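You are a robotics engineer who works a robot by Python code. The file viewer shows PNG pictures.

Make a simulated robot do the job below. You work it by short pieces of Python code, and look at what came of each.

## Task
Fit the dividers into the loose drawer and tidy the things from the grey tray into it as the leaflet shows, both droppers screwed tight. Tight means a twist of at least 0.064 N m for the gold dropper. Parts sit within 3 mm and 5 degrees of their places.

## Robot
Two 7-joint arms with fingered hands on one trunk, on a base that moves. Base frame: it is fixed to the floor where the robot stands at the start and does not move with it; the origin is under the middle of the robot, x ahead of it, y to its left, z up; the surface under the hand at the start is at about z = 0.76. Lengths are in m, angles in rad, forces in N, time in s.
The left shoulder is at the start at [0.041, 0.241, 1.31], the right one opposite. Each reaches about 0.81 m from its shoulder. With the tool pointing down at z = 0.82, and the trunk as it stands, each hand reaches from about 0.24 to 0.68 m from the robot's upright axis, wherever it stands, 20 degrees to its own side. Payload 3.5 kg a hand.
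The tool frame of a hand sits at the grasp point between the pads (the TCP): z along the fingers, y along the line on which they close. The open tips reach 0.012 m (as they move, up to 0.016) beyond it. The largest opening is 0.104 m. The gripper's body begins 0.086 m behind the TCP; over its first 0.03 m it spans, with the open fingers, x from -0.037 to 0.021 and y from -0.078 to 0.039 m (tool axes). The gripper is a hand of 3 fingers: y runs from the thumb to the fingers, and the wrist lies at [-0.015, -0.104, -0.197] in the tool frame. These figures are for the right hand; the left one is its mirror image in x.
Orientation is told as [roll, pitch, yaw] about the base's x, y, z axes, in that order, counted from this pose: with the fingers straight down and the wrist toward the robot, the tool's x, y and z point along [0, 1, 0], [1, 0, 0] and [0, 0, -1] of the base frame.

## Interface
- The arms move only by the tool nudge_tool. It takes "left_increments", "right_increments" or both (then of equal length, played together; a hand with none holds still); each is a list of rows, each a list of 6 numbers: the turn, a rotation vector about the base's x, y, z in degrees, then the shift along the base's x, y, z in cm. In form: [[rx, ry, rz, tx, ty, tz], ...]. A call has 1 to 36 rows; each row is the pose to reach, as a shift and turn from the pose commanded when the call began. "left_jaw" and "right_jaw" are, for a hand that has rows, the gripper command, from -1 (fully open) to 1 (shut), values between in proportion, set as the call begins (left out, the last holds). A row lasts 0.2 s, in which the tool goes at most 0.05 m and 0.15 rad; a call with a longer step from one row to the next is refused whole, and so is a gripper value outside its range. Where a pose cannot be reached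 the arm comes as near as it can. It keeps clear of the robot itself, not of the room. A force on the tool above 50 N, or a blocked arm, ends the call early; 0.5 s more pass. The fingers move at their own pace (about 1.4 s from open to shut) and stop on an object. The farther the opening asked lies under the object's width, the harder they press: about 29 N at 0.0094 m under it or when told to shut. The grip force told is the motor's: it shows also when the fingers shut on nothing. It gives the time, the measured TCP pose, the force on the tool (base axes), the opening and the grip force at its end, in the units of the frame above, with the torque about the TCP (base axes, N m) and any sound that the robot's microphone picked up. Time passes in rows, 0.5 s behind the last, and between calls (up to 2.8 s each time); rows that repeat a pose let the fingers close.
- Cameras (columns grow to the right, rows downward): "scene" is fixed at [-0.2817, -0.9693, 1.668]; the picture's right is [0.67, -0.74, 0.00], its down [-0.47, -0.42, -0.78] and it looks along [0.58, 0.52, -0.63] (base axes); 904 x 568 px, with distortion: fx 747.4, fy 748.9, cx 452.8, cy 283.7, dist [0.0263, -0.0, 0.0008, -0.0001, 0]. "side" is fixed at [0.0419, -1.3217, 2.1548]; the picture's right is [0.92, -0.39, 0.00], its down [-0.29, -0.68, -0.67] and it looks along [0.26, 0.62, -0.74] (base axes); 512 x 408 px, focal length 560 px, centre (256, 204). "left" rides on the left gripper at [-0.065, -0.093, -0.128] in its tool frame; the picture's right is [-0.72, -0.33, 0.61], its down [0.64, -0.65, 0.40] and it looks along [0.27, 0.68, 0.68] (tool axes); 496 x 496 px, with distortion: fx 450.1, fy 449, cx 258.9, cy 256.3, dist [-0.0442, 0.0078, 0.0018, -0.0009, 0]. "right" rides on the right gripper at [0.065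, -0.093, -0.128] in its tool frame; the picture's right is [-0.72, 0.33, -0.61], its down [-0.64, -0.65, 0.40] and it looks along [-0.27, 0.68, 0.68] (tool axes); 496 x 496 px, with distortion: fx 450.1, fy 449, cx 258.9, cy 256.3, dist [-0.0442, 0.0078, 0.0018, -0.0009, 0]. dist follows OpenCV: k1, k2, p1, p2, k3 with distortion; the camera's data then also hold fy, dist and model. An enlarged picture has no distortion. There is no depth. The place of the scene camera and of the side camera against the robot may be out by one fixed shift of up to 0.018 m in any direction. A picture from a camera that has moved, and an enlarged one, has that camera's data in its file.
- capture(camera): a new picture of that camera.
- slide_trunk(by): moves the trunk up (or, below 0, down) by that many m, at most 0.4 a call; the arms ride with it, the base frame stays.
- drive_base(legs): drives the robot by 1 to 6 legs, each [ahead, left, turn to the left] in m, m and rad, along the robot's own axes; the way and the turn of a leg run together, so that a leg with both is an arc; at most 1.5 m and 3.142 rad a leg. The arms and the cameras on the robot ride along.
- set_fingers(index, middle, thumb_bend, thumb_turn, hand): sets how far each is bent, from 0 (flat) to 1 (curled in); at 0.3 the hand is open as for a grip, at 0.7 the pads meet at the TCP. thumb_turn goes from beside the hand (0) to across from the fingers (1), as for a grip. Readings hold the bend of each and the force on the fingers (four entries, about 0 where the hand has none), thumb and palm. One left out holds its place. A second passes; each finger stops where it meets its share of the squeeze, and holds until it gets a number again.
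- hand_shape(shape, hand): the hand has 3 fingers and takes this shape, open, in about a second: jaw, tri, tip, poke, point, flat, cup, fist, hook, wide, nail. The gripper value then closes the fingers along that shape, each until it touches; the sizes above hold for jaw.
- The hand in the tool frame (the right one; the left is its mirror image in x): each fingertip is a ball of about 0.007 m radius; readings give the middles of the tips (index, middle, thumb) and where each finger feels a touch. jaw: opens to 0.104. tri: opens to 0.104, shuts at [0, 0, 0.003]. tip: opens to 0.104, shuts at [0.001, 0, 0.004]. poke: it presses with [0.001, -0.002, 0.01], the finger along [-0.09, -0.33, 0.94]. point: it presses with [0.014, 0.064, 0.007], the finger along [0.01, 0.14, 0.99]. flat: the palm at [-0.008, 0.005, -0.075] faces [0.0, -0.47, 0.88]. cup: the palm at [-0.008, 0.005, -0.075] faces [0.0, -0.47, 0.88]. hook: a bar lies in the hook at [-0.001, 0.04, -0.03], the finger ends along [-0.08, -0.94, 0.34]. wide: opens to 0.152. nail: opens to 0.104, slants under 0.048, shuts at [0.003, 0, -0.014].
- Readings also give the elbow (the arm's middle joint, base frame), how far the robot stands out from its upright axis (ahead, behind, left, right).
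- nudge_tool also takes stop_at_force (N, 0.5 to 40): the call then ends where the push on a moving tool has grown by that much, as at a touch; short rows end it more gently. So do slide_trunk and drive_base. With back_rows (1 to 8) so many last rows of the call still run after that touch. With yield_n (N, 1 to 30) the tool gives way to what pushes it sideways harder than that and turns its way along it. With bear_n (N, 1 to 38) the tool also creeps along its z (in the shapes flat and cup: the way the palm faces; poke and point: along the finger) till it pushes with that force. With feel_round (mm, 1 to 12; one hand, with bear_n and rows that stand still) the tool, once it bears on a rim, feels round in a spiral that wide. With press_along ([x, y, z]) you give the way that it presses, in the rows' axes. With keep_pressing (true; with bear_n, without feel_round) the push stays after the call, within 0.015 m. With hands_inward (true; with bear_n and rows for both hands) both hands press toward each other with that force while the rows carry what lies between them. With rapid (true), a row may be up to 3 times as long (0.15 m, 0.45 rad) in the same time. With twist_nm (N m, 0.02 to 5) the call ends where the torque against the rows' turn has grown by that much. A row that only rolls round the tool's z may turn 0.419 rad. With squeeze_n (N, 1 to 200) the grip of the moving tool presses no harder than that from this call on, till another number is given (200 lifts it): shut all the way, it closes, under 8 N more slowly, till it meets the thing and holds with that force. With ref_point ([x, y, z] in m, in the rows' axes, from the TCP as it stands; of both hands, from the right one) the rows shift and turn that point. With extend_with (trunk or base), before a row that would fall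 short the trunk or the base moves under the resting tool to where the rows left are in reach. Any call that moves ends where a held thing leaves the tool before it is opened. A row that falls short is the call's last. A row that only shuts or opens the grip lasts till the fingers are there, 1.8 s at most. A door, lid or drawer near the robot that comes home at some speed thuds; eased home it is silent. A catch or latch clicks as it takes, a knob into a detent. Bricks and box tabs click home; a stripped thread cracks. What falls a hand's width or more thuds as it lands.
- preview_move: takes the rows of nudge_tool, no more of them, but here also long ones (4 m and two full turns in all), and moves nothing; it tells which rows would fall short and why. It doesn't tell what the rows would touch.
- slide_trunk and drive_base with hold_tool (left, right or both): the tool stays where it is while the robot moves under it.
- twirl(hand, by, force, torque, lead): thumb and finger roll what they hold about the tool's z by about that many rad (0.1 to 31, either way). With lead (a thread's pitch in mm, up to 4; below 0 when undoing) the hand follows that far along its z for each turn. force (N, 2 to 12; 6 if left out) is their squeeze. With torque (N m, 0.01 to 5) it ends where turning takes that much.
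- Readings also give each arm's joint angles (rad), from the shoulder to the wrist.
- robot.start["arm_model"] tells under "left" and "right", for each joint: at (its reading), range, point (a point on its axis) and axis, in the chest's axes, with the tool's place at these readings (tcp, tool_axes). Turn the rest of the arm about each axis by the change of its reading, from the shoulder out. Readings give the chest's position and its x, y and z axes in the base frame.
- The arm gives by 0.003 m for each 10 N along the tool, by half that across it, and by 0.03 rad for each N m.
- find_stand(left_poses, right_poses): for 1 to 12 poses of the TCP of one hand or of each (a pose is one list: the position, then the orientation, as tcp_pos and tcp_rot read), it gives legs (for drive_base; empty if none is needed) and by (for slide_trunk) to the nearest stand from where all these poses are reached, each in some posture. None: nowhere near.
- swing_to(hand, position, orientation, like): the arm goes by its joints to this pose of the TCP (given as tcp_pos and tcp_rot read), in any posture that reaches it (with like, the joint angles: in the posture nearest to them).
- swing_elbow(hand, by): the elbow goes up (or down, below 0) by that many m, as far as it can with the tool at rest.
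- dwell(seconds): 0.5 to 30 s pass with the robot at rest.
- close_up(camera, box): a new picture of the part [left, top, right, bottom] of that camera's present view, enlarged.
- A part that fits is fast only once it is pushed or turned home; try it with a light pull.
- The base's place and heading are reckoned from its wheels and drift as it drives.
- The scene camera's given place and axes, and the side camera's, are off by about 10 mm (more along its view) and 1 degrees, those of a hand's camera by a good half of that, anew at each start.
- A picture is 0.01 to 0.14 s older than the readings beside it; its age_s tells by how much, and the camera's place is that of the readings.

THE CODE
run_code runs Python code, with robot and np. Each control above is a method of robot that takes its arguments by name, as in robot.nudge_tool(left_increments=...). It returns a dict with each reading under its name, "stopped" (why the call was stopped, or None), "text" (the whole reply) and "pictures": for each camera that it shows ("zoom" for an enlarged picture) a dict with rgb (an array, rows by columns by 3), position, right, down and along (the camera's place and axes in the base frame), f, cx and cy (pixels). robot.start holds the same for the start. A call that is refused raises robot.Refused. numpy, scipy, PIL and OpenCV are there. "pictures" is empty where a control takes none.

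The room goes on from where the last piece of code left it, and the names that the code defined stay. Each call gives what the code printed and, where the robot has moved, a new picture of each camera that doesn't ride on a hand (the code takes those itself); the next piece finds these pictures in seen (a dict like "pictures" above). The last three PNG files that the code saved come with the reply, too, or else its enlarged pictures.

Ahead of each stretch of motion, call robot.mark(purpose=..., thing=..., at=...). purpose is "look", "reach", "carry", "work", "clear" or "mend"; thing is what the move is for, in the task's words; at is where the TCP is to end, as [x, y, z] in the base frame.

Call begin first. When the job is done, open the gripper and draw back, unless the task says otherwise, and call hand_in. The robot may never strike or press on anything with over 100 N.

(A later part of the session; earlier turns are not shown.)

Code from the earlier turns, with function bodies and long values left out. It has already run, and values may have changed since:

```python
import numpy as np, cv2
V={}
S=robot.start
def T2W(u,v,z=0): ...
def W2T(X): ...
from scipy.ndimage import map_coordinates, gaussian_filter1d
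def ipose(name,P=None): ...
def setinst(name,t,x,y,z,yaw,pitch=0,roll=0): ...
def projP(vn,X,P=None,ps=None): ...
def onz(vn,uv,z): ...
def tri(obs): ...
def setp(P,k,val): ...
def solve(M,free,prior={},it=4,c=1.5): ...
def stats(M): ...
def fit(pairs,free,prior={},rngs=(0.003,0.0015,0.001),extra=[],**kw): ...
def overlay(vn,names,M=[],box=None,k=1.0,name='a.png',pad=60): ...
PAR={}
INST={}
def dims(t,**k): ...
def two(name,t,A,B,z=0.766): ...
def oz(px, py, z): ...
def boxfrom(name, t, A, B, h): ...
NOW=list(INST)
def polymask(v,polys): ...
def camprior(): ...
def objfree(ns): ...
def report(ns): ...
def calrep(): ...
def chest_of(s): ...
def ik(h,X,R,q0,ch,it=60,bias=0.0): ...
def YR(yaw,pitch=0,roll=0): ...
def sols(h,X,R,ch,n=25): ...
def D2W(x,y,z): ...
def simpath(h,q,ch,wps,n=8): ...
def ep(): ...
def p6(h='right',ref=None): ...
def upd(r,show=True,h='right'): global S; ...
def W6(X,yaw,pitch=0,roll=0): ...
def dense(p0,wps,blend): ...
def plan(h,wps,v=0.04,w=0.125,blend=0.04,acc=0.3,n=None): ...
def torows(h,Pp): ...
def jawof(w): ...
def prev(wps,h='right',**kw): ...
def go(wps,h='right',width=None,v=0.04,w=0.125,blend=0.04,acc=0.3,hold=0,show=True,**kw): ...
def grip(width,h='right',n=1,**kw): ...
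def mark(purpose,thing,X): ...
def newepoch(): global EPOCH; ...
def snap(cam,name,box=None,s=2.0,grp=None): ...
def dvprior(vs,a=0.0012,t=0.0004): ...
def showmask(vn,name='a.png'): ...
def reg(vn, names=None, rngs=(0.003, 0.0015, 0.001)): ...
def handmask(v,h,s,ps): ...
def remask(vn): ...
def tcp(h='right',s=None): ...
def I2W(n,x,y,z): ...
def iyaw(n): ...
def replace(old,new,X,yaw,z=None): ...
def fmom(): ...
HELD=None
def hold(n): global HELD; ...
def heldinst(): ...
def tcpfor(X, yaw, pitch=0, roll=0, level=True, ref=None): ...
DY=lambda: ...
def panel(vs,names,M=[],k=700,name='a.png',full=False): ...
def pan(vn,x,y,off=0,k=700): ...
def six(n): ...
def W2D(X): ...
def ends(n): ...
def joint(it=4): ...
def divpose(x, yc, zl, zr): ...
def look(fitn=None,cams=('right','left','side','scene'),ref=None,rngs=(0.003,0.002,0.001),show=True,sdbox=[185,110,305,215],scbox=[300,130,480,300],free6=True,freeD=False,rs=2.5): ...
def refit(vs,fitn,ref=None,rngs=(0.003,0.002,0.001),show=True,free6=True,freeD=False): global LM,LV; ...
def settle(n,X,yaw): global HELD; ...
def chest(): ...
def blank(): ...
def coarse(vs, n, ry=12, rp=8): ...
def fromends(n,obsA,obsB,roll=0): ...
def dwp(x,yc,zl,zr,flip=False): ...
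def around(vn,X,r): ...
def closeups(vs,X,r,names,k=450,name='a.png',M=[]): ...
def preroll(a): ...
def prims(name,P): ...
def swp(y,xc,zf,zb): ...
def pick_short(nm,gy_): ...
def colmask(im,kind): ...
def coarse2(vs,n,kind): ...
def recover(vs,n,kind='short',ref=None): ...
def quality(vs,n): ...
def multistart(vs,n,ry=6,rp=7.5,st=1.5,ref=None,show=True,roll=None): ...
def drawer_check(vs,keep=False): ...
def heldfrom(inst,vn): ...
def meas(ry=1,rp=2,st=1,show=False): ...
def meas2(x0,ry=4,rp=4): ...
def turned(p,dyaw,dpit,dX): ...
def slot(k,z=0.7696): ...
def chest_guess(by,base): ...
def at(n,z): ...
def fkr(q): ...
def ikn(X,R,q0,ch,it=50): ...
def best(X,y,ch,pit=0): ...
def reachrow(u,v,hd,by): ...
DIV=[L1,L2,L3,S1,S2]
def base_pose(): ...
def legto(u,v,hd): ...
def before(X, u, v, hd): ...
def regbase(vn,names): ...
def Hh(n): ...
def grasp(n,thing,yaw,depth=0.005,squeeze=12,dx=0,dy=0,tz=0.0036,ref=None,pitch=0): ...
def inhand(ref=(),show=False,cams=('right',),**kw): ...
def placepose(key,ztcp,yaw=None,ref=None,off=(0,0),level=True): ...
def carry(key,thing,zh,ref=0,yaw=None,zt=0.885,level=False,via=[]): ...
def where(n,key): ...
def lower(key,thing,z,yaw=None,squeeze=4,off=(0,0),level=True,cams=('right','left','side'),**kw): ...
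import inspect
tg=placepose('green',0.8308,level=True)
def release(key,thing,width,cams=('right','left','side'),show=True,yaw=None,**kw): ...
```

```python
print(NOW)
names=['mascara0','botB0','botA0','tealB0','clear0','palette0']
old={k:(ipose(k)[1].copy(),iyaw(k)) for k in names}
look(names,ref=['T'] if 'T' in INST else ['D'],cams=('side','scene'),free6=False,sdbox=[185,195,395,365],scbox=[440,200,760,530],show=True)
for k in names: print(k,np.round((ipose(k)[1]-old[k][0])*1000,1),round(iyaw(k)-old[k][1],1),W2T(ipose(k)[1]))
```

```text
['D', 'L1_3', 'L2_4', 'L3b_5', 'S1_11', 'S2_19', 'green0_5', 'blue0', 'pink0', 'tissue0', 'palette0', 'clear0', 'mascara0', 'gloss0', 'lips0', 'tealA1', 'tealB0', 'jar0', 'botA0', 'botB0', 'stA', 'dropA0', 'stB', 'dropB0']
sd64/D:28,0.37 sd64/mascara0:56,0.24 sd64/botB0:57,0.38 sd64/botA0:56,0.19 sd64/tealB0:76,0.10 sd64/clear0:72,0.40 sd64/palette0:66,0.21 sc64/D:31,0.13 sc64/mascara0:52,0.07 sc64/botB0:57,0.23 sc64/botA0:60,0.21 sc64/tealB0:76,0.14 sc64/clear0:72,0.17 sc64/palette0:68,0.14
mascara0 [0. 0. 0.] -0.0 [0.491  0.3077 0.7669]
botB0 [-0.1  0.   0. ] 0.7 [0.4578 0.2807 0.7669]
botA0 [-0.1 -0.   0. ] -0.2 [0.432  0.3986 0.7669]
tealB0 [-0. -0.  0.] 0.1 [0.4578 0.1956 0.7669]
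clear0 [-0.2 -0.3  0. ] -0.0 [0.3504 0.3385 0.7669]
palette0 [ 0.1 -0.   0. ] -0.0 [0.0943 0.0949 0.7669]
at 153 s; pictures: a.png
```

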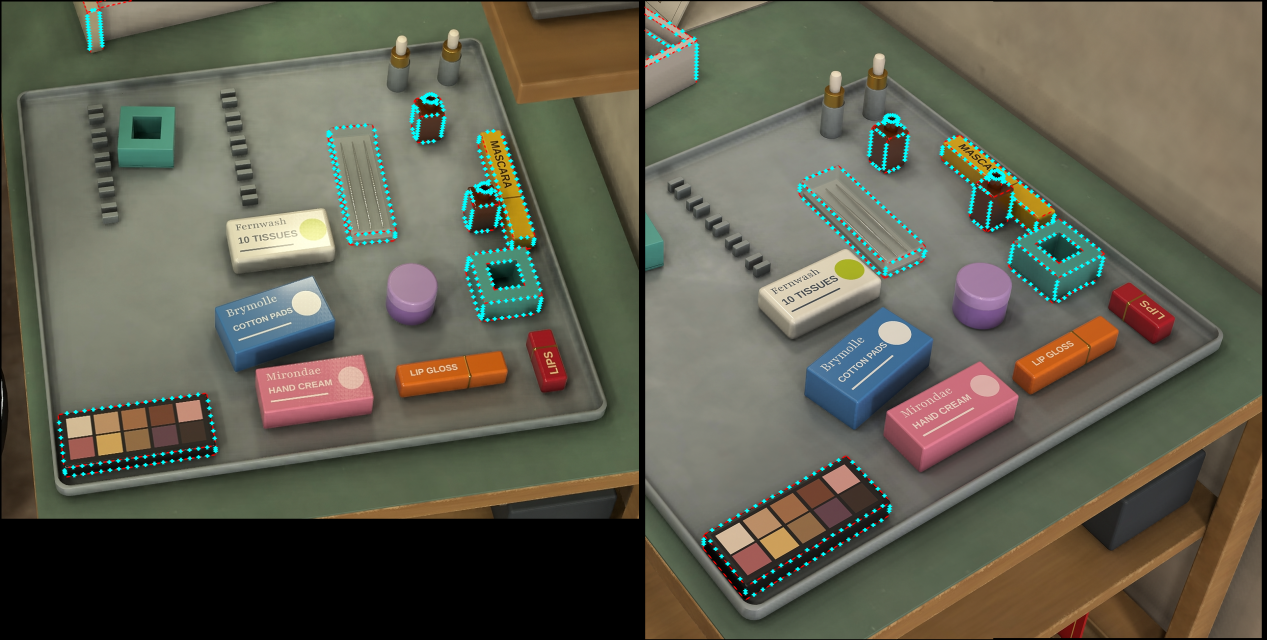

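```python
def reach(n,thing,yaw,width,dx=0,dy=0,depth=0.005,zt=0.882,hov=0.03,via=[],ref=None,up=True,dry=False):
    p=p6(); g=I2W(n,dx,dy,Hh(n)-depth+0.0036); 
    wps=([np.r_[p[:2],max(zt-0.012,p[2]+0.005),p[3:]]] if up else [])+via+[W6([g[0],g[1],zt],yaw),W6(g+[0,0,hov],yaw)]
    if dry: return prev(wps)
    mark('reach',thing,g+[0,0,hov]); go(wps,width=width,v=([0.025] if up else [])+[0.04]*(len(via)+1)+[0.018],blend=0.03)
r=reach('mascara0','mascara',iyaw('mascara0')+90,0.033,dx=-0.004,depth=0.004,dry=True)
```

```text
21 rows: every row is in reach | right fingertips at the last pose, as now bent (base frame): [[0.749, -0.474, 0.814], [0.744, -0.49, 0.814], [0.677, -0.46, 0.815]]
at 153 s; pictures: scene, side
```

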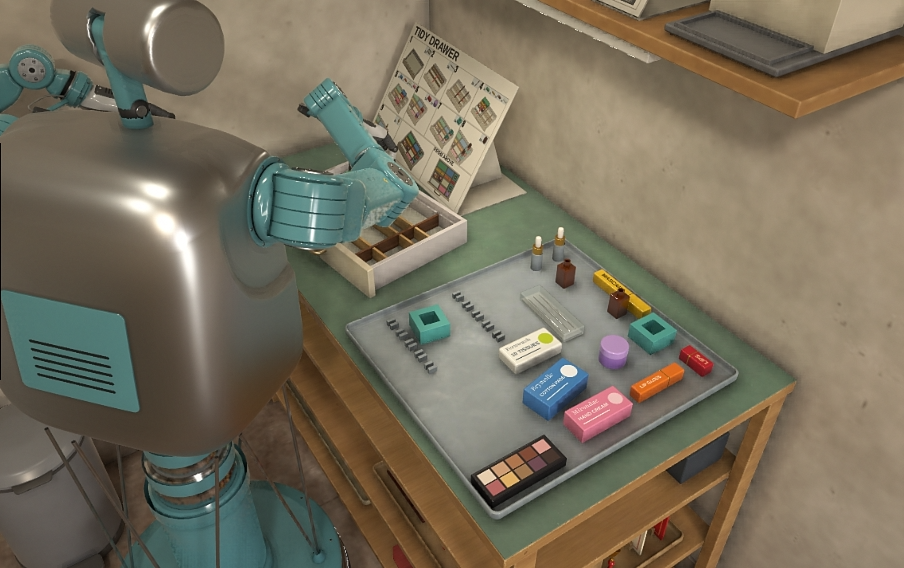

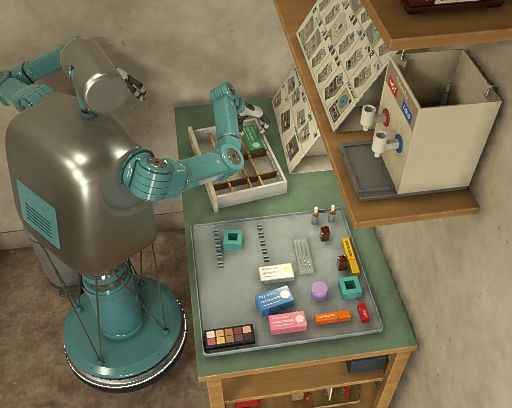

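```python
reach('mascara0','mascara',iyaw('mascara0')+90,0.033,dx=-0.004,depth=0.004,via=[W6([0.64,-0.13,0.888],-10)])
o=ipose('mascara0')[1].copy()
look(['mascara0','botB0','botA0'],ref=['tealB0'],cams=('right','side','scene'),free6=False,sdbox=[285,195,395,325],scbox=[500,200,720,400],show=True)
print((ipose('mascara0')[1]-o)*1000,iyaw('mascara0'))
```

```text
t=157.7 right [ 0.7113 -0.4741  0.8187] [-15.51   0.29   0.34] w=32.4 gf 0.0 F [-0.1, 0.6, -0.4] M [-0.02, -0.01, -0.04] elb [0.3541, -0.5209, 1.1213] stop: None
  | right joints allow a turn about the tool's z of: [1.745, -0.175]
r65/tealB0:9,0.05 r65/mascara0:41,0.14 r65/botB0:27,0.14 r65/botA0:2,0.11 sd65/tealB0:76,0.17 sd65/mascara0:39,0.26 sd65/botB0:49,0.23 sd65/botA0:15,0.26 sc65/tealB0:76,0.18 sc65/mascara0:43,0.05 sc65/botB0:55,0.11 sc65/botA0:12,0.12
r65 dv [ 0.51 -0.65 -0.27  0.06 -1.27 -2.16]
[0.0233 0.1382 0.    ] -105.40829710222718
at 158 s; pictures: scene, side, a.png
```

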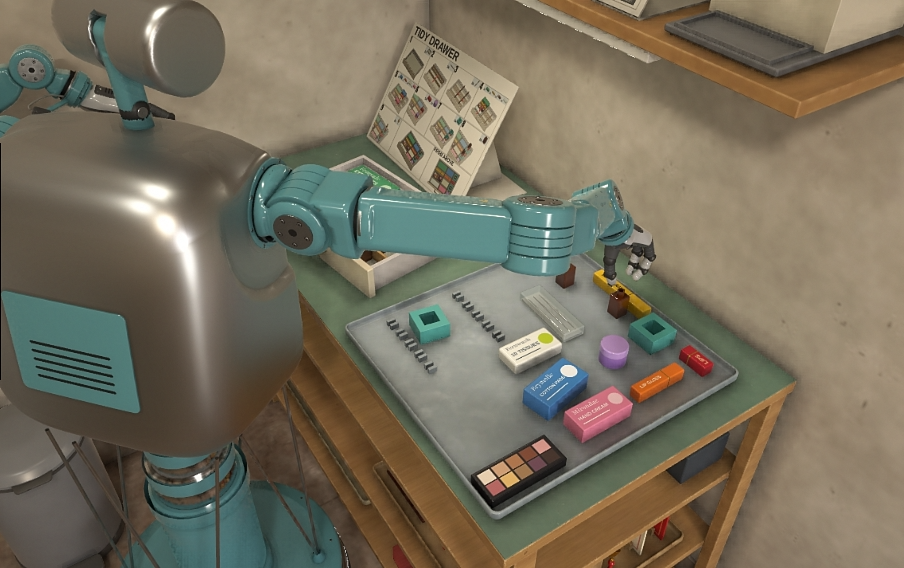

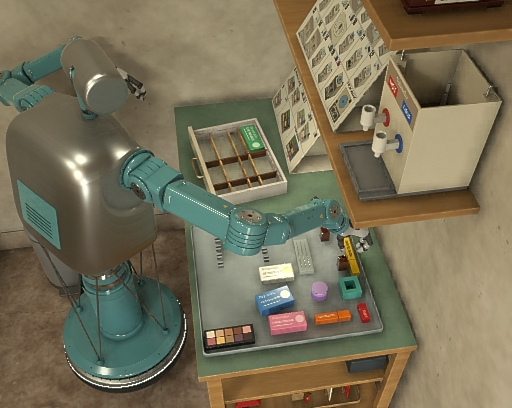

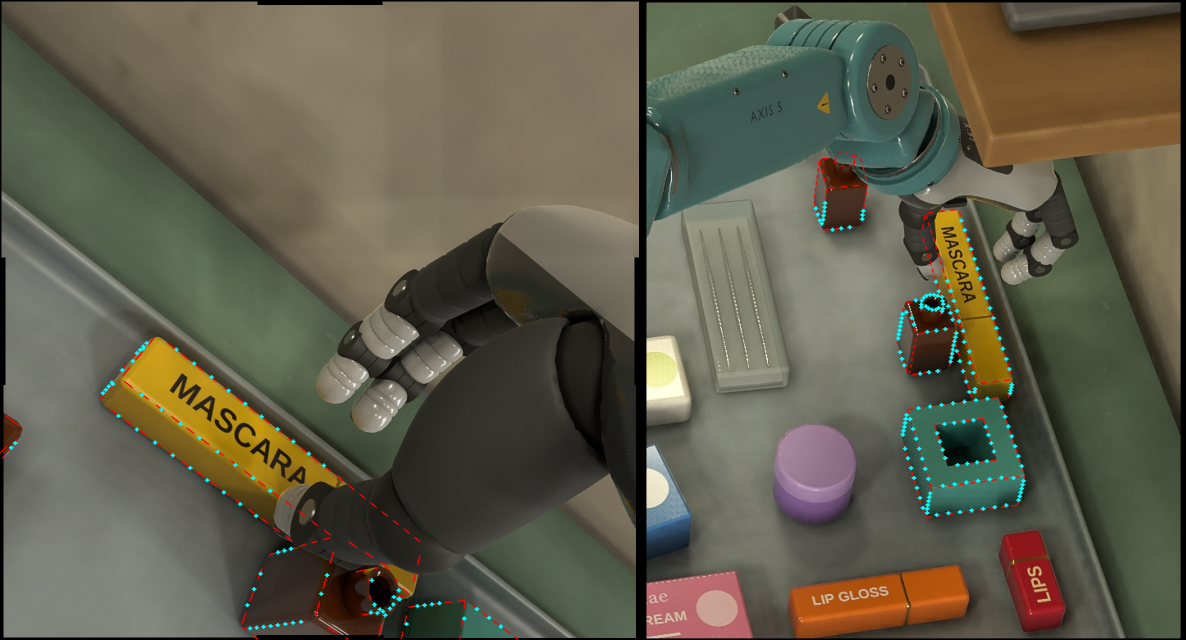

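```python
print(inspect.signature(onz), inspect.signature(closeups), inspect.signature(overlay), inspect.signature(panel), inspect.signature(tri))
print(LV, type(V['r65']), V['r65'].keys() if isinstance(V['r65'],dict) else dir(V['r65']))
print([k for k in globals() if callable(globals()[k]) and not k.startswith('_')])
```

```text
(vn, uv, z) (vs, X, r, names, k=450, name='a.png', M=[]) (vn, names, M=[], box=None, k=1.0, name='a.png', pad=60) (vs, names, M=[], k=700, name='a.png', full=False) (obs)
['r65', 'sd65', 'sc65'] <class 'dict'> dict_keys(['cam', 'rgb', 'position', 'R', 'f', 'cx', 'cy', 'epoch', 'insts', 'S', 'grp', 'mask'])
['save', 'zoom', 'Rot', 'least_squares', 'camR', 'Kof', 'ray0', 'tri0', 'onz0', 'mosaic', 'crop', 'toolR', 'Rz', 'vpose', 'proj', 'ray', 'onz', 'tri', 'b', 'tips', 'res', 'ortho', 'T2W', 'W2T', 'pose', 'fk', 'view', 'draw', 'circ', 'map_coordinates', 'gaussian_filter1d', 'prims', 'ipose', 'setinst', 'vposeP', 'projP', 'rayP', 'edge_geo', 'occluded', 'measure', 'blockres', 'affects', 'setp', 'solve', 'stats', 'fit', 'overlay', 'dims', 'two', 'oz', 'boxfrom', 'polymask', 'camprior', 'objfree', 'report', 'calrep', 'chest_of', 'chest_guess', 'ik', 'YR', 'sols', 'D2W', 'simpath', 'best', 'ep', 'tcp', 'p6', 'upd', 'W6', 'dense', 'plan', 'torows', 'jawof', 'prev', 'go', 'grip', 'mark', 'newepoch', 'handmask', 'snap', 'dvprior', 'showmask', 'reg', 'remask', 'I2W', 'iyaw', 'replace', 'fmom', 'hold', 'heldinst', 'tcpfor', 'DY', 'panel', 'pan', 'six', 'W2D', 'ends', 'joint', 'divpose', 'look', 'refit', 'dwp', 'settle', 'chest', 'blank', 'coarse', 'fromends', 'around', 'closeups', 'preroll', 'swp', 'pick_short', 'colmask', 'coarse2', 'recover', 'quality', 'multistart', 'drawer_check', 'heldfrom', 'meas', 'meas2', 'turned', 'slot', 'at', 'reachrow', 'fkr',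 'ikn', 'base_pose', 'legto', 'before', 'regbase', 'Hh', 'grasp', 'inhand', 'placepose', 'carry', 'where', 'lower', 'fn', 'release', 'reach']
at 158 s; pictures: none, as the robot has not moved
```

```python
from PIL import Image, ImageDraw
def lines_on(vn,Ls,box=None,k=1.0):
    im=Image.fromarray(V[vn]['rgb']); 
    if box: im=im.crop(box)
    else: box=[0,0,im.width,im.height]
    im=im.resize((int(im.width*k),int(im.height*k)),Image.BICUBIC); d=ImageDraw.Draw(im)
    for P,c in Ls:
        uv=np.array([projP(vn,np.array(p)[None])[0] if np.ndim(projP(vn,np.array(p)[None]))==2 else projP(vn,np.array(p)) for p in P])
        for q in uv:
            x,y=(q[0]-box[0])*k,(q[1]-box[1])*k; d.ellipse([x-1.2,y-1.2,x+1.2,y+1.2],fill=c)
    return im
def TW(u,v,z): X=np.array(T2W(u,v),float); return np.array([X[0],X[1],z])
print(projP('r65',TW(0.51,0.4,0.777)[None]))
Ls=[([TW(u,v,z) for v in np.arange(0.05,0.5,0.008)],c) for u,z,c in [(0.508,0.777,'red'),(0.512,0.777,'blue'),(0.508,0.7669,'yellow')]]
a=lines_on('r65',Ls,[0,350,700,900],1.2); b=lines_on('sd65',Ls,None,1.0); print(b.size)
W=Image.new('RGB',(a.width+b.width,max(a.height,b.height))); W.paste(a,(0,0)); W.paste(b,(a.width,0)); W.save('a.png')
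```

```text
[[187.1493 571.1668]]
(656, 780)
at 158 s; pictures: a.png
```

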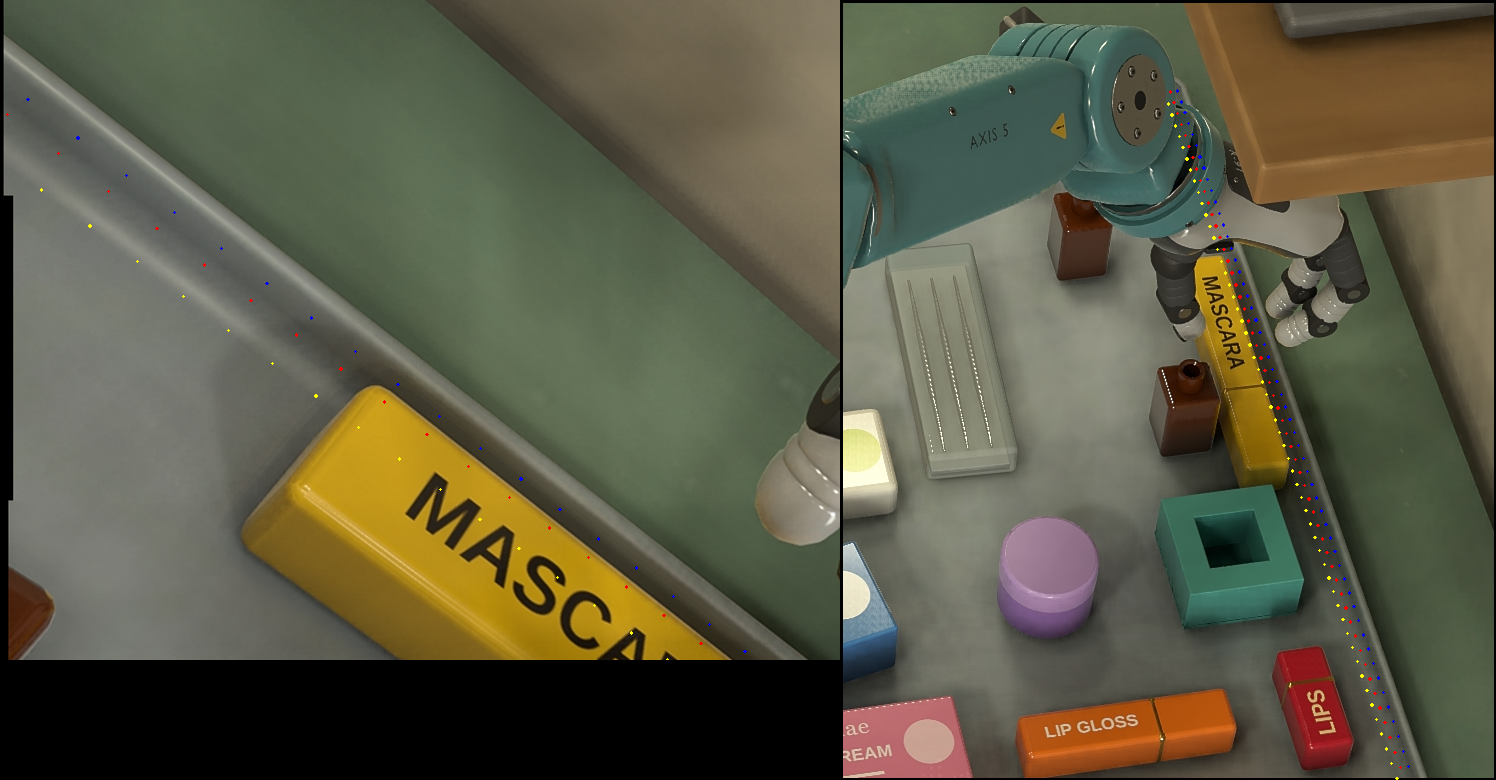

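```python
def secmap(vn,fX,A,B,ts):
    g=V[vn]['rgb'].astype(float); out=np.zeros((len(B),len(A),3))
    for i,b_ in enumerate(B):
        for j,a_ in enumerate(A):
            uv=projP(vn,np.array([fX(a_,t,b_) for t in ts]))
            out[i,j]=[np.median(map_coordinates(g[...,c],[uv[:,1],uv[:,0]],order=1,mode='nearest')) for c in range(3)]
    return out
A=np.arange(0.495,0.535,0.0005); B=np.arange(0.795,0.755,-0.0005)
ms=[secmap('r65',TW,A,B,np.linspace(0.39,0.42,6)),secmap('sd64',TW,A,B,np.linspace(0.39,0.44,6)),secmap('sc64',TW,A,B,np.linspace(0.06,0.1,6))]
import matplotlib
```

```text
Traceback (most recent call last):
  File "code103", line 10, in <module>
    import matplotlib
ModuleNotFoundError: No module named 'matplotlib'
at 158 s; pictures: none, as the robot has not moved
```

```python
def showsec(ms,A,B,k=6):
    ims=[]
    for m in ms:
        m=np.clip((m-m.min())/(m.max()-m.min())*255,0,255).astype(np.uint8); im=Image.fromarray(m).resize((len(A)*k,len(B)*k),Image.BICUBIC); d=ImageDraw.Draw(im)
        for j,a_ in enumerate(A):
            if round(a_*1e4)%50==0: d.line([j*k+k/2,0,j*k+k/2,im.height],fill=(255,0,0)); d.text((j*k+5,2),'%d'%round(a_*1000),fill=(255,255,0))
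        for i,b_ in enumerate(B):
            if round(b_*1e4)%50==0: d.line([0,i*k+k/2,im.width,i*k+k/2],fill=(255,0,0)); d.text((2,i*k+5),'%d'%round(b_*1000),fill=(255,255,0))
        ims.append(im)
    W=Image.new('RGB',(sum(i.width+8 for i in ims),ims[0].height)); x=0
    for i in ims: W.paste(i,(x,0)); x+=i.width+8
    W.save('a.png')
showsec(ms,A,B)
```

```text
at 158 s; pictures: a.png
```

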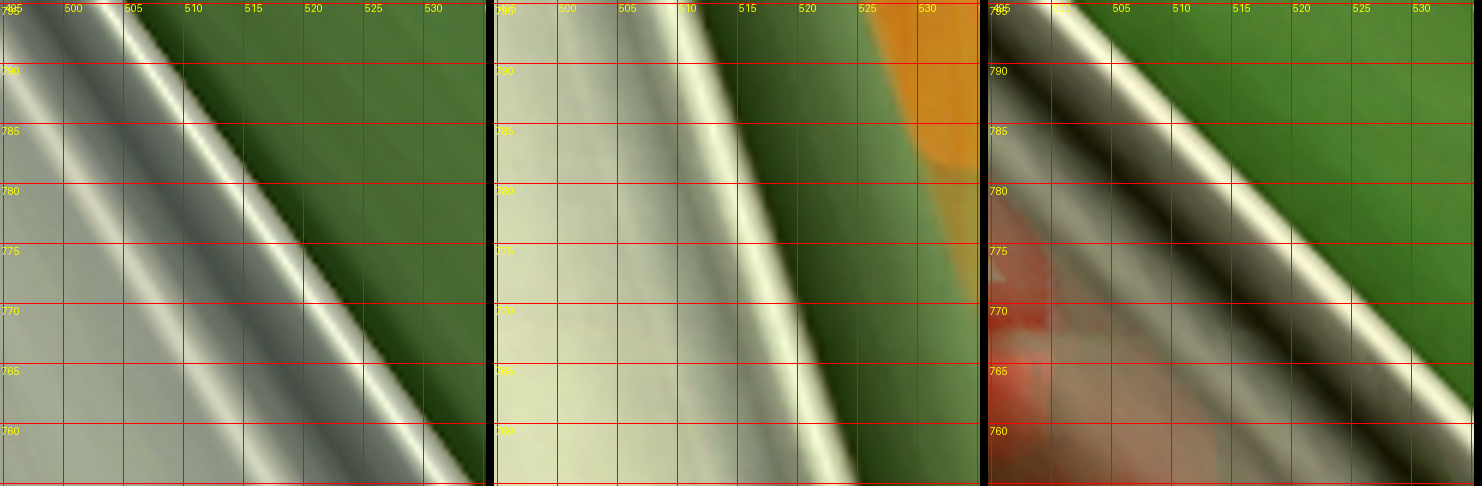

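```python
n='mascara0'; yaw=iyaw(n)+90; print(p6(),S['right_fingertips'],Hh(n))
g=I2W(n,-0.004,0,0); U=YR(yaw)[:,1]; print(U)
ft=np.array(S['right_fingertips']); mid=((ft[0,1]+ft[1,1])/2+ft[2,1])/2; print(mid)
def P(du,z): X=g+U*(du-mid*0.5); X[2]=z; return W6(X,yaw)
mark('reach','mascara',P(-0.0068,0.7876)[:3])
go([P(0,0.805),P(0,0.7948),P(-0.0045,0.7932),P(-0.0068,0.7876)],width=0.029,v=[0.010,0.005,0.003,0.003],blend=0.001,stop_at_force=3); fmom()
print(P(-0.0068,0.7876))
look(['mascara0','botB0'],ref=['tealB0'],cams=('right','side','scene'),free6=False,sdbox=[285,195,395,325],scbox=[500,200,720,400],show=True,rngs=(0.004,0.002,0.001))
print(W2T(ipose('mascara0')[1]),iyaw('mascara0'),W2T(ipose('botB0')[1]),W2T(p6()[:3]))
```

```text
[  0.7113  -0.4754   0.8165 -15.53     0.2586   0.382 ] [[0.006, 0.0228, 0.0037], [-0.011, 0.0237, 0.0044], [0.0002, -0.0248, 0.0025]] 0.021979270578491028
[ 0.9641 -0.2657  0.    ]
-0.0007749999999999996
t=159.7 right [ 0.7036 -0.4702  0.7901] [-15.46  -0.11  -0.06] w=28.9 gf 0.1 F [0.2, 0.3, -0.1] M [0.0, -0.01, -0.02] elb [0.3553, -0.5177, 1.1052] stop: None
  | right joints allow a turn about the tool's z of: [1.92, -0.175]
fingers [0.0, 0.1, 0.0, 0.1, 0.1, 0.0] touch None tips [[0.0067, 0.0224, 0.0038], [-0.0102, 0.0215, 0.0041], [0.0, -0.0226, 0.0023]] moment None
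[  0.7052  -0.4724   0.7876 -15.4083   0.       0.    ]
r66/tealB0:1,0.48 r66/mascara0:34,0.09 r66/botB0:15,0.19 sd66/tealB0:76,0.17 sd66/mascara0:34,0.43 sd66/botB0:45,0.25 sc66/tealB0:76,0.18 sc66/mascara0:30,0.12 sc66/botB0:46,0.13
r66 dv [-0.2  -0.12  1.15  1.55 -2.09 -0.53]
[0.4872 0.3075 0.7669] -105.79569712742514 [0.4579 0.2808 0.7669] [0.4845 0.312  0.7896]
at 160 s; pictures: scene, side, a.png
```

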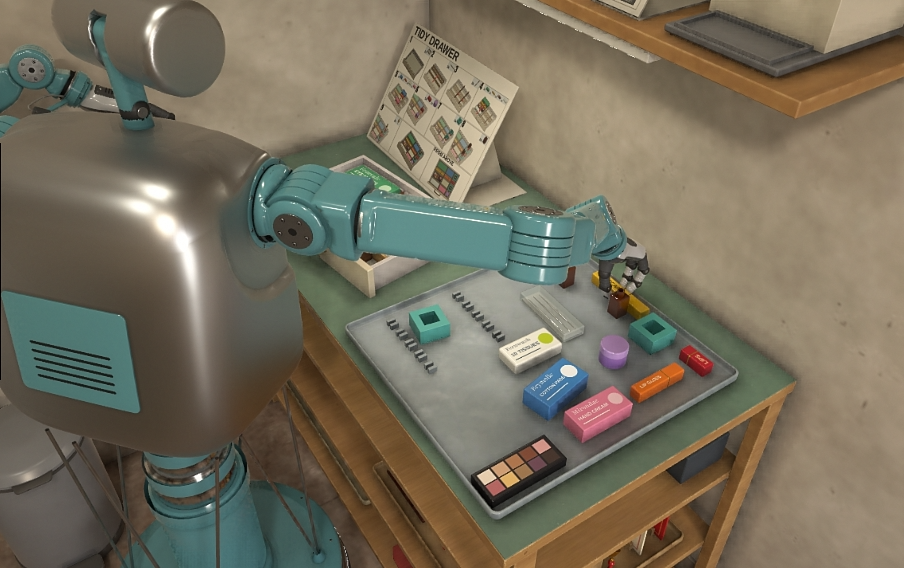

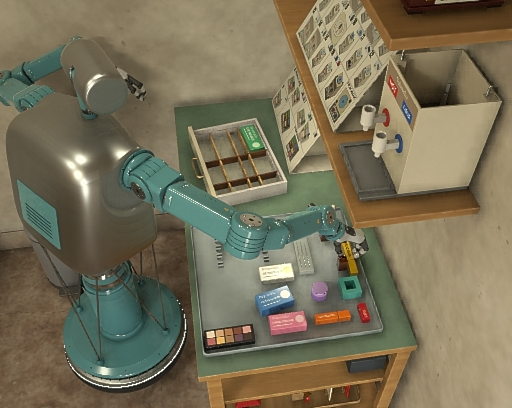

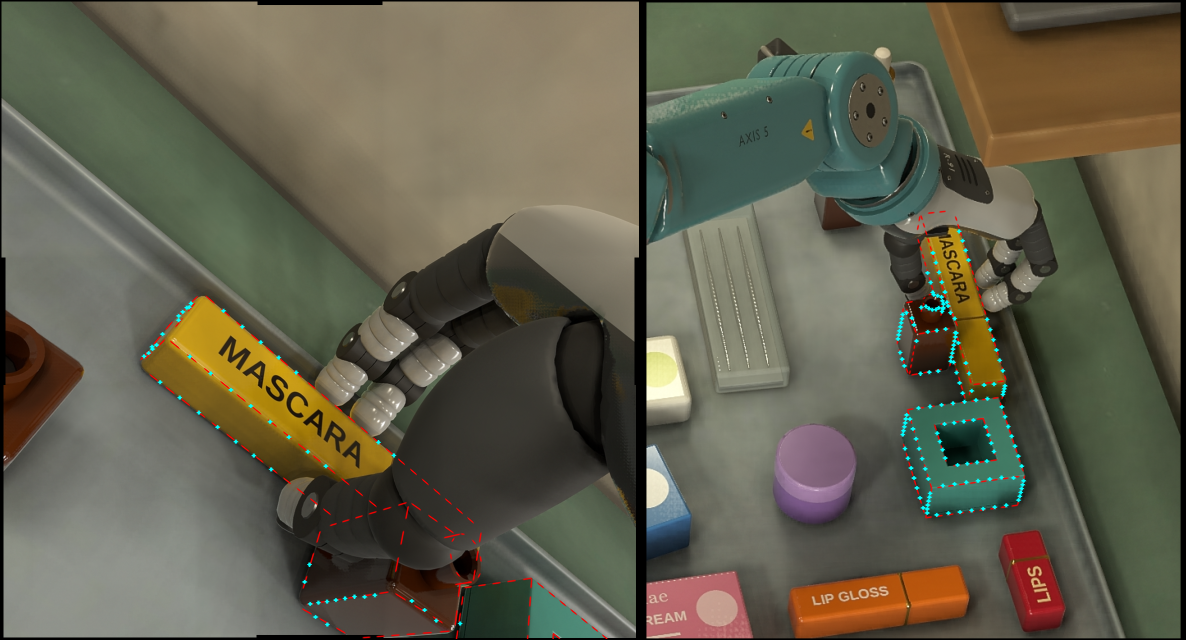

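```python
p=p6(); p[2]=0.7871; p[:2]+=U[:2]*0.0003
go([p],v=0.003,stop_at_force=3); fmom()
if not S['stopped']:
    grip(0.0,squeeze_n=8); fmom()
    look(['mascara0','botB0'],ref=['tealB0'],cams=('right','side','scene'),free6=False,sdbox=[285,195,395,325],scbox=[500,200,720,400],show=True,rngs=(0.004,0.002,0.001))
    print(W2T(ipose('mascara0')[1]),iyaw('mascara0'),W2T(ipose('botB0')[1]),W2T(p6()[:3])); hold('mascara0'); print(-HELD['R'].T@HELD['t'])
```

```text
t=160.5 right [ 0.7038 -0.4703  0.7869] [-15.46  -0.06  -0.06] w=28.9 gf 0.0 F [0.7, 0.0, -0.3] M [0.0, -0.03, -0.02] elb [0.355, -0.5196, 1.0996] stop: None
  | right joints allow a turn about the tool's z of: [1.745, -0.175]
fingers [0.0, 0.1, 0.0, 0.1, 0.1, 0.0] touch None tips [[0.0067, 0.0224, 0.0038], [-0.0102, 0.0215, 0.0041], [0.0, -0.0226, 0.0023]] moment None
t=161.4 right [ 0.7038 -0.4704  0.7867] [-15.46  -0.06  -0.06] w=19.7 gf 7.9 F [0.8, -0.7, -0.3] M [0.0, 0.0, 0.01] elb [0.355, -0.5196, 1.0996] stop: None
  | left_mean force: [0.21, 0.05, -0.01] | right_mean force: [0.26, -0.17, 0.36] | right_touch: [[0.006, 0.0113, 0.0046], [-0.0107, 0.0108, 0.0042], [0.0005, -0.0111, 0.0031]] | right joints allow a turn about the tool's z of: [1.745, -0.175]
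fingers [3.9, 1.5, 0.0, 0.0, 5.5, 0.0] touch [[0.006, 0.0113, 0.0046], [-0.0107, 0.0108, 0.0042], [0.0005, -0.0111, 0.0031]] tips [[0.0057, 0.0159, 0.0044], [-0.0108, 0.0171, 0.0043], [-0.0003, -0.018, 0.0032]] moment -0.0046000000000000025
r67/mascara0:14,0.45 r67/botB0:16,0.16 sd67/tealB0:76,0.18 sd67/mascara0:26,0.51 sd67/botB0:43,0.35 sc67/tealB0:76,0.18 sc67/mascara0:24,0.38 sc67/botB0:32,0.10
r67 dv [-1.01  0.64  1.14  1.01 -1.31 -1.  ]
[0.4861 0.3071 0.7669] -108.16980205296817 [0.4562 0.2807 0.7669] [0.484  0.3125 0.7857]
[-0.0052 -0.0025  0.0188]
at 161 s; pictures: scene, side, a.png
```

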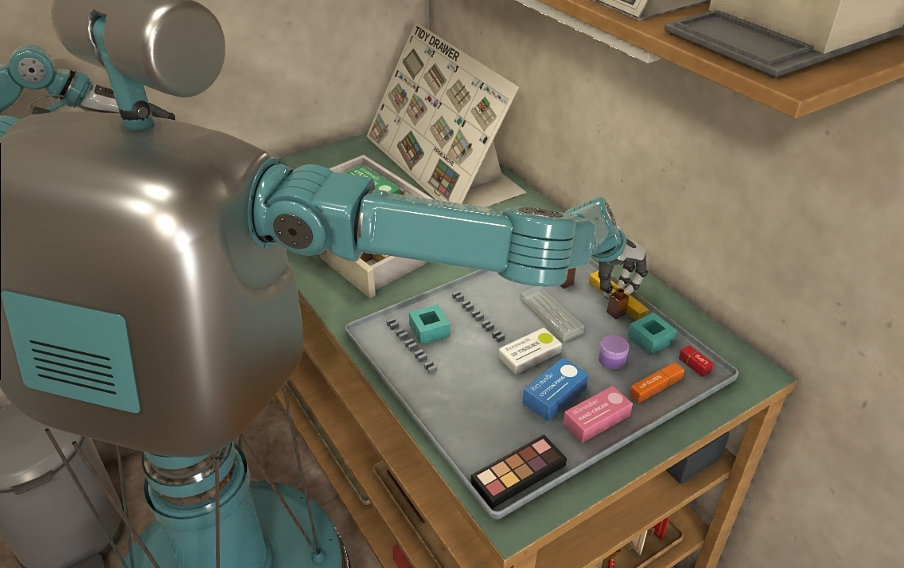

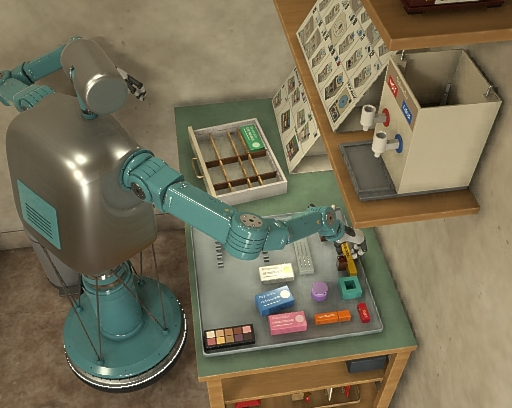

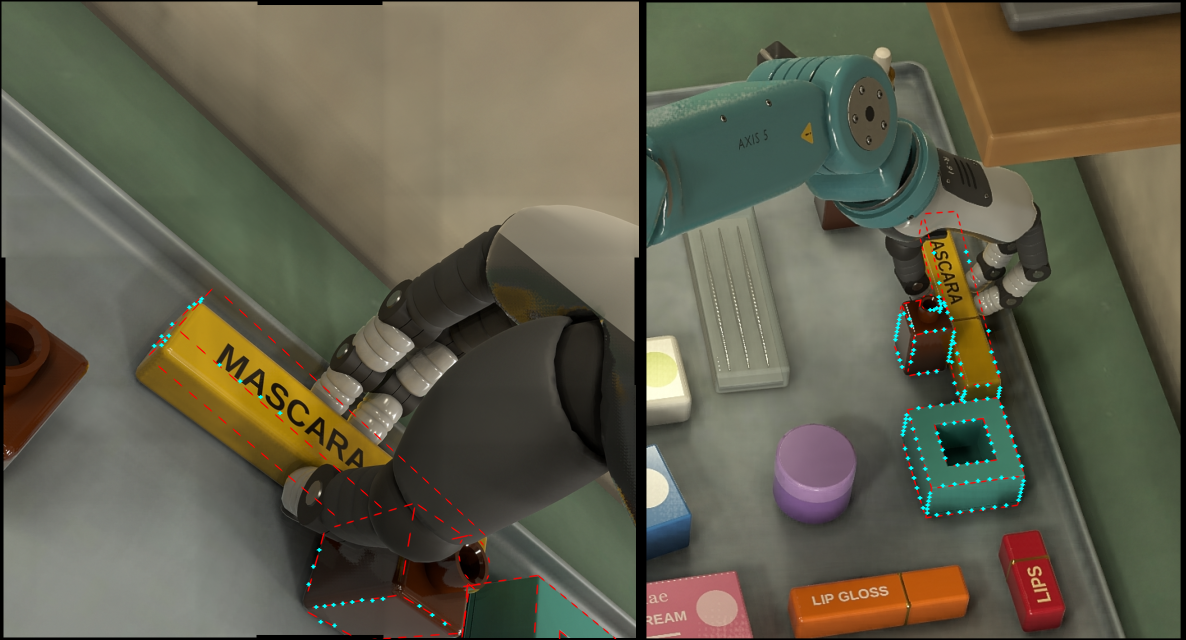

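```python
HELD=None
X=TW(0.4838,0.3075,0.7669); setinst('mascara0',INST['mascara0'],*X,np.radians(-105.4))
refit(LV,['mascara0','botB0'],['tealB0'],(0.002,0.0015,0.001),True,False,False)
print(W2T(ipose('mascara0')[1]),iyaw('mascara0'),W2T(ipose('botB0')[1]),W2T(p6()[:3])); hold('mascara0'); print(-HELD['R'].T@HELD['t'])
```

```text
r67/tealB0:1,0.16 r67/mascara0:31,0.16 r67/botB0:16,0.20 sd67/tealB0:76,0.18 sd67/mascara0:26,0.44 sd67/botB0:44,0.32 sc67/tealB0:76,0.18 sc67/mascara0:32,0.08 sc67/botB0:32,0.08
r67 dv [-0.13  0.42  0.93  1.15 -1.07 -0.78]
[0.4827 0.308  0.7669] -104.33306564797694 [0.4563 0.2808 0.7669] [0.4841 0.3128 0.7859]
[-0.0048  0.0014  0.019 ]
at 161 s; pictures: a.png
```

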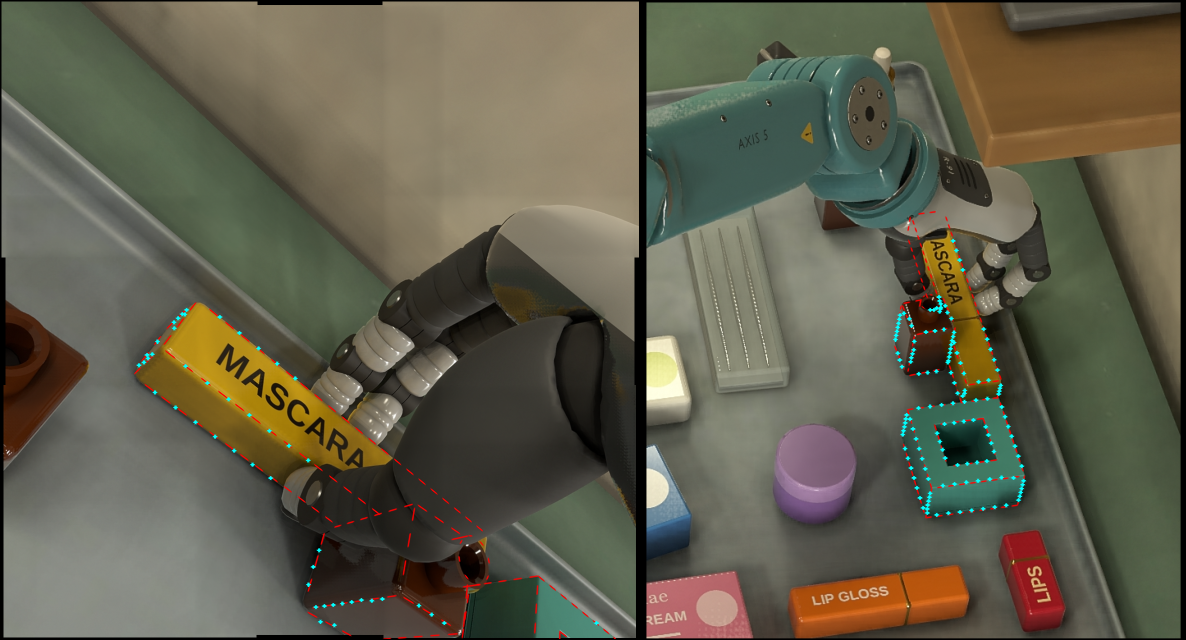

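```python
p=p6(); tg=placepose('mascara',0.846,ref=0,level=False); mark('carry','mascara',tg)
a=p.copy(); a[2]+=0.007; a[:2]+=U[:2]*0.001
b_=p.copy(); b_[2]+=0.022; b_[:2]+=U[:2]*0.005
c=b_.copy(); c[2]=0.885
go([a,b_,c,W6([0.62,-0.13,0.89],-10),np.r_[tg[:2],0.885,tg[3:]],tg],v=[0.008,0.015,0.03,0.04,0.04,0.015],blend=0.02); fmom()
look(ref=['D']+DIV+['green0_5'],cams=('right','left','side'),show=True); where(HELD['n'],'mascara'); print(-HELD['R'].T@HELD['t'])
```

```text
t=166.8 right [0.5892 0.137  0.8469] [-7.38 -0.23  0.  ] w=19.2 gf 8.2 F [0.4, 0.3, 0.0] M [0.0, 0.01, 0.01] elb [0.4395, -0.1347, 0.9935] stop: None
  | right_touch: [[0.0051, 0.0103, 0.0038], [-0.0115, 0.0112, 0.004], [-0.0003, -0.0119, 0.0029]] | right joints allow a turn about the tool's z of: [0.698, -2.269]
fingers [4.7, 2.3, 0.0, 0.0, 6.8, 0.1] touch [[0.0051, 0.0103, 0.0038], [-0.0115, 0.0112, 0.004], [-0.0003, -0.0119, 0.0029]] tips [[0.0057, 0.0159, 0.0044], [-0.011, 0.0155, 0.0039], [-0.0003, -0.018, 0.0032]] moment 0.0004399999999999964
r68/D:70,0.08 r68/L1_3:31,0.18 r68/L2_4:56,0.10 r68/S1_11:9,0.03 r68/S2_19:3,0.36 r68/green0_5:29,0.14 r68/mascara0_1:37,0.18 l68/D:342,0.25 l68/L1_3:80,0.21 l68/L2_4:112,0.18 l68/L3b_5:89,0.16 l68/S1_11:43,0.13 l68/S2_19:58,0.07 l68/green0_5:14,0.66 l68/mascara0_1:36,0.19 sd68/D:189,0.17 sd68/L1_3:29,0.28 sd68/L2_4:11,0.18 sd68/L3b_5:6,0.06 sd68/S1_11:17,0.10 sd68/S2_19:43,0.12 sd68/green0_5:39,0.43 sd68/mascara0_1:15,0.33
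r68 dv [ 2.61 -1.96 -0.91  0.2  -0.09  0.23]
mascara0_1 off slot mm [-0.4  0.3 57.1] yaw -1.2 pitch -0.3 roll 0.8
[-0.0052  0.0025  0.0205]
at 167 s; pictures: scene, side, a.png
```

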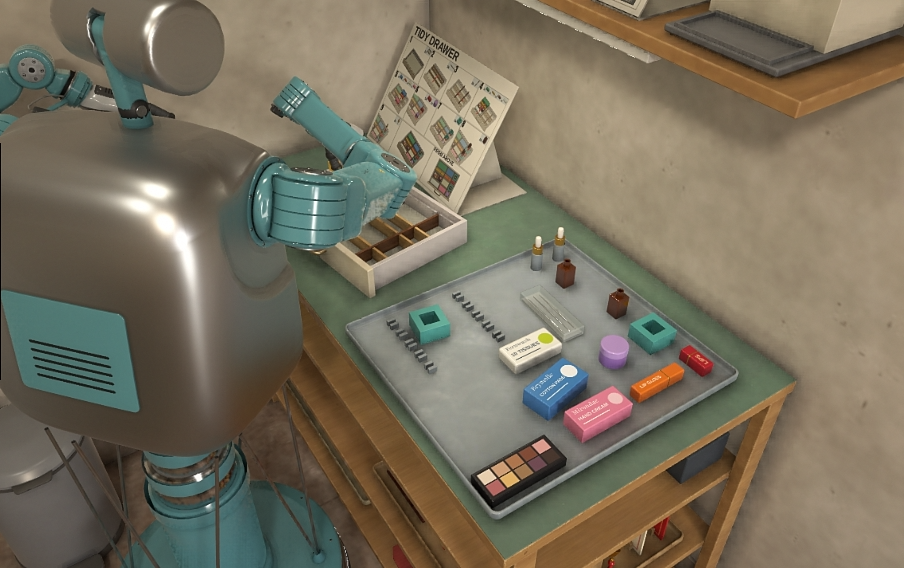

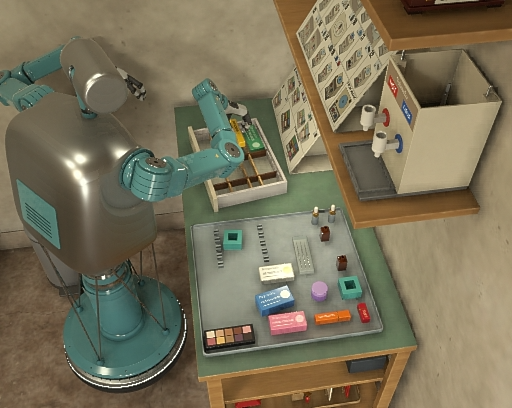

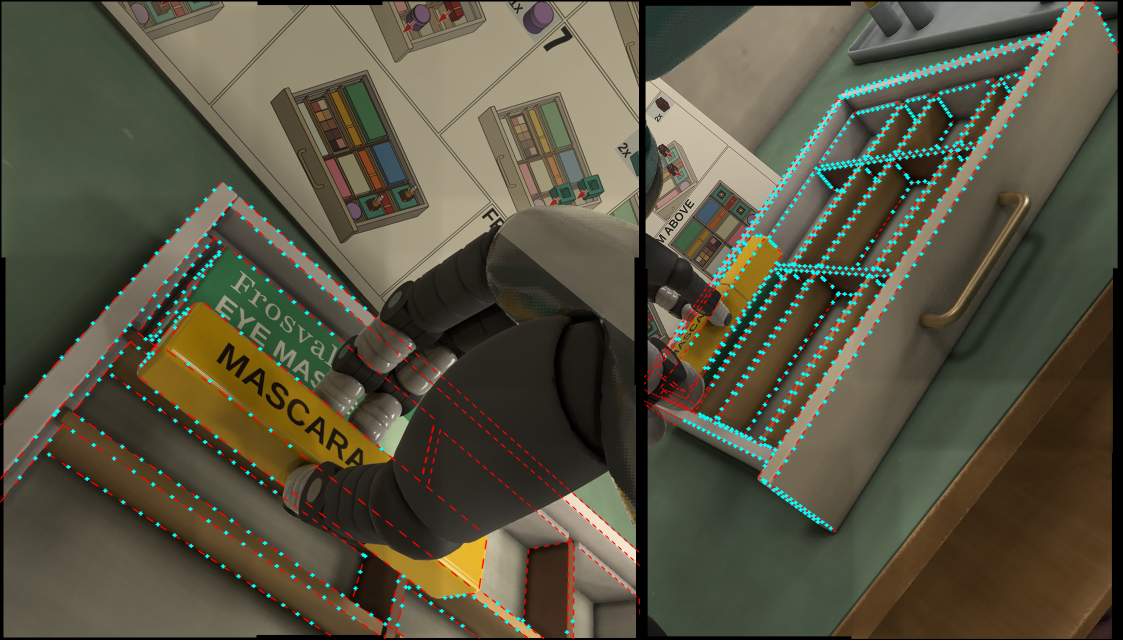

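```python
d=lower('mascara','mascara',0.8125,squeeze=6,off=(-0.0008,0)); print(p6())
```

```text
t=168.7 right [0.5893 0.1374 0.8126] [-5.77  0.52  0.  ] w=18.8 gf 5.9 F [0.0, 0.7, -0.2] M [0.02, -0.04, -0.01] elb [0.4383, -0.1375, 0.9788] stop: None
  | right_touch: [[0.0055, 0.011, 0.0039], [-0.0105, 0.0117, 0.0043], [0.0006, -0.0118, 0.0031]] | right joints allow a turn about the tool's z of: [0.698, -2.269]
fingers [4.0, 1.9, 0.0, 0.1, 5.7, 0.0] touch [[0.0055, 0.011, 0.0039], [-0.0105, 0.0117, 0.0043], [0.0006, -0.0118, 0.0031]] tips [[0.0057, 0.0159, 0.0044], [-0.0108, 0.017, 0.0037], [-0.0003, -0.018, 0.0032]] moment 0.0013700000000000001
r69/D:71,0.11 r69/L1_3:17,0.26 r69/L2_4:50,0.06 r69/S1_11:5,0.04 r69/mascara0_2:35,0.20 l69/D:337,0.25 l69/L1_3:47,0.28 l69/L2_4:109,0.18 l69/L3b_5:89,0.17 l69/S1_11:48,0.15 l69/S2_19:59,0.07 l69/mascara0_2:28,0.22 sd69/D:189,0.17 sd69/L1_3:36,0.29 sd69/L2_4:9,0.18 sd69/L3b_5:3,0.06 sd69/S1_11:18,0.10 sd69/S2_19:36,0.12 sd69/mascara0_2:16,0.35
r69 dv [ 1.36 -1.52 -0.98 -0.81 -0.28  0.23]
mascara0_2 off slot mm [-0.8  0.2 22.3] yaw 1.8 pitch 1.0 roll -0.9
[ 0.5885  0.1371  0.8128 -5.83    0.4366  0.0861]
at 169 s; pictures: scene, side, a.png
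```

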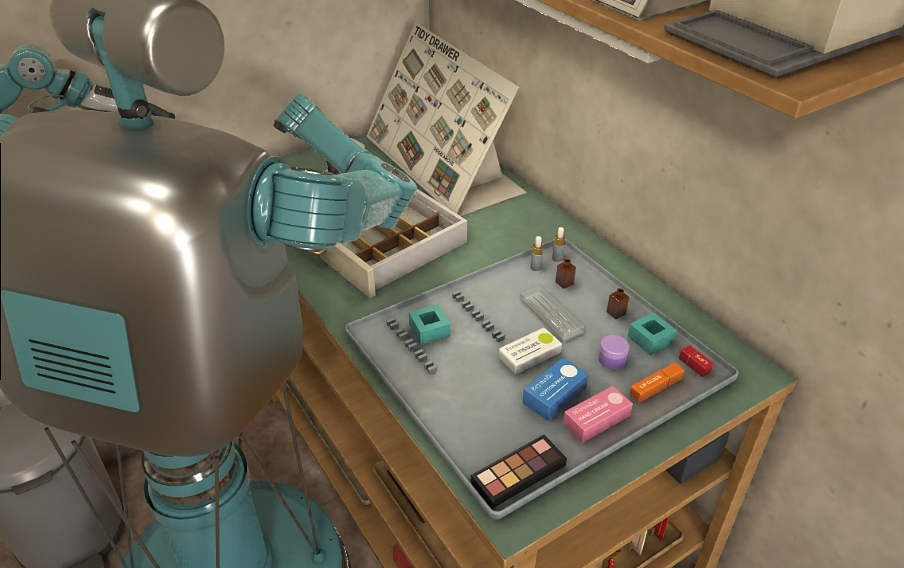

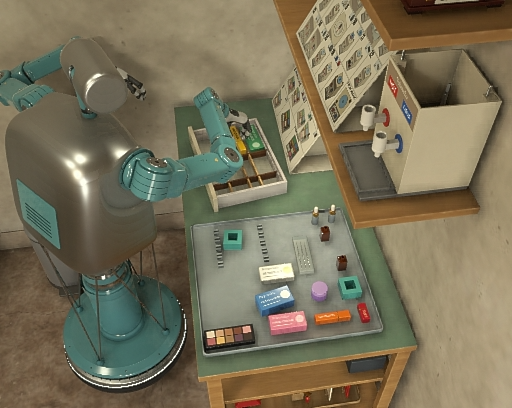

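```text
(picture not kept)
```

```python
n=release('mascara','mascara',0.027); PLACED={'green':'green0_5','mascara':n}
```

```text
t=169.7 right [0.5893 0.1374 0.8126] [-5.77  0.52  0.  ] w=24.2 gf 0.0 F [-0.2, 0.4, 0.1] M [0.01, -0.03, -0.01] elb [0.4383, -0.1375, 0.9788] stop: None
  | left_mean force: [0.32, -0.12, -0.09] | right_mean force: [-0.21, 0.07, -0.34] | right joints allow a turn about the tool's z of: [0.698, -2.269]
fingers [0.0, 0.2, 0.1, 0.0, 0.0, 0.1] touch None tips [[0.006, 0.0203, 0.0041], [-0.0109, 0.0204, 0.0041], [-0.0013, -0.0218, 0.0026]] moment None
r70/D:71,0.10 r70/L1_3:30,0.09 r70/L2_4:47,0.04 r70/S1_11:3,0.02 r70/mascara0_2:25,0.12 l70/D:337,0.24 l70/L1_3:74,0.19 l70/L2_4:112,0.16 l70/L3b_5:87,0.18 l70/S1_11:53,0.13 l70/S2_19:58,0.06 l70/mascara0_2:16,0.30 sd70/D:191,0.17 sd70/L1_3:42,0.27 sd70/L2_4:9,0.17 sd70/L3b_5:3,0.05 sd70/S1_11:17,0.07 sd70/S2_19:36,0.12 sd70/mascara0_2:7,0.21
r70 dv [ 2.24 -0.92 -1.16 -0.8  -0.27  0.28]
mascara0_2 off slot mm [-1.1  2.6  0. ] yaw 2.0 pitch 0.0 roll 0.0
at 170 s; pictures: scene, side, a.png
```

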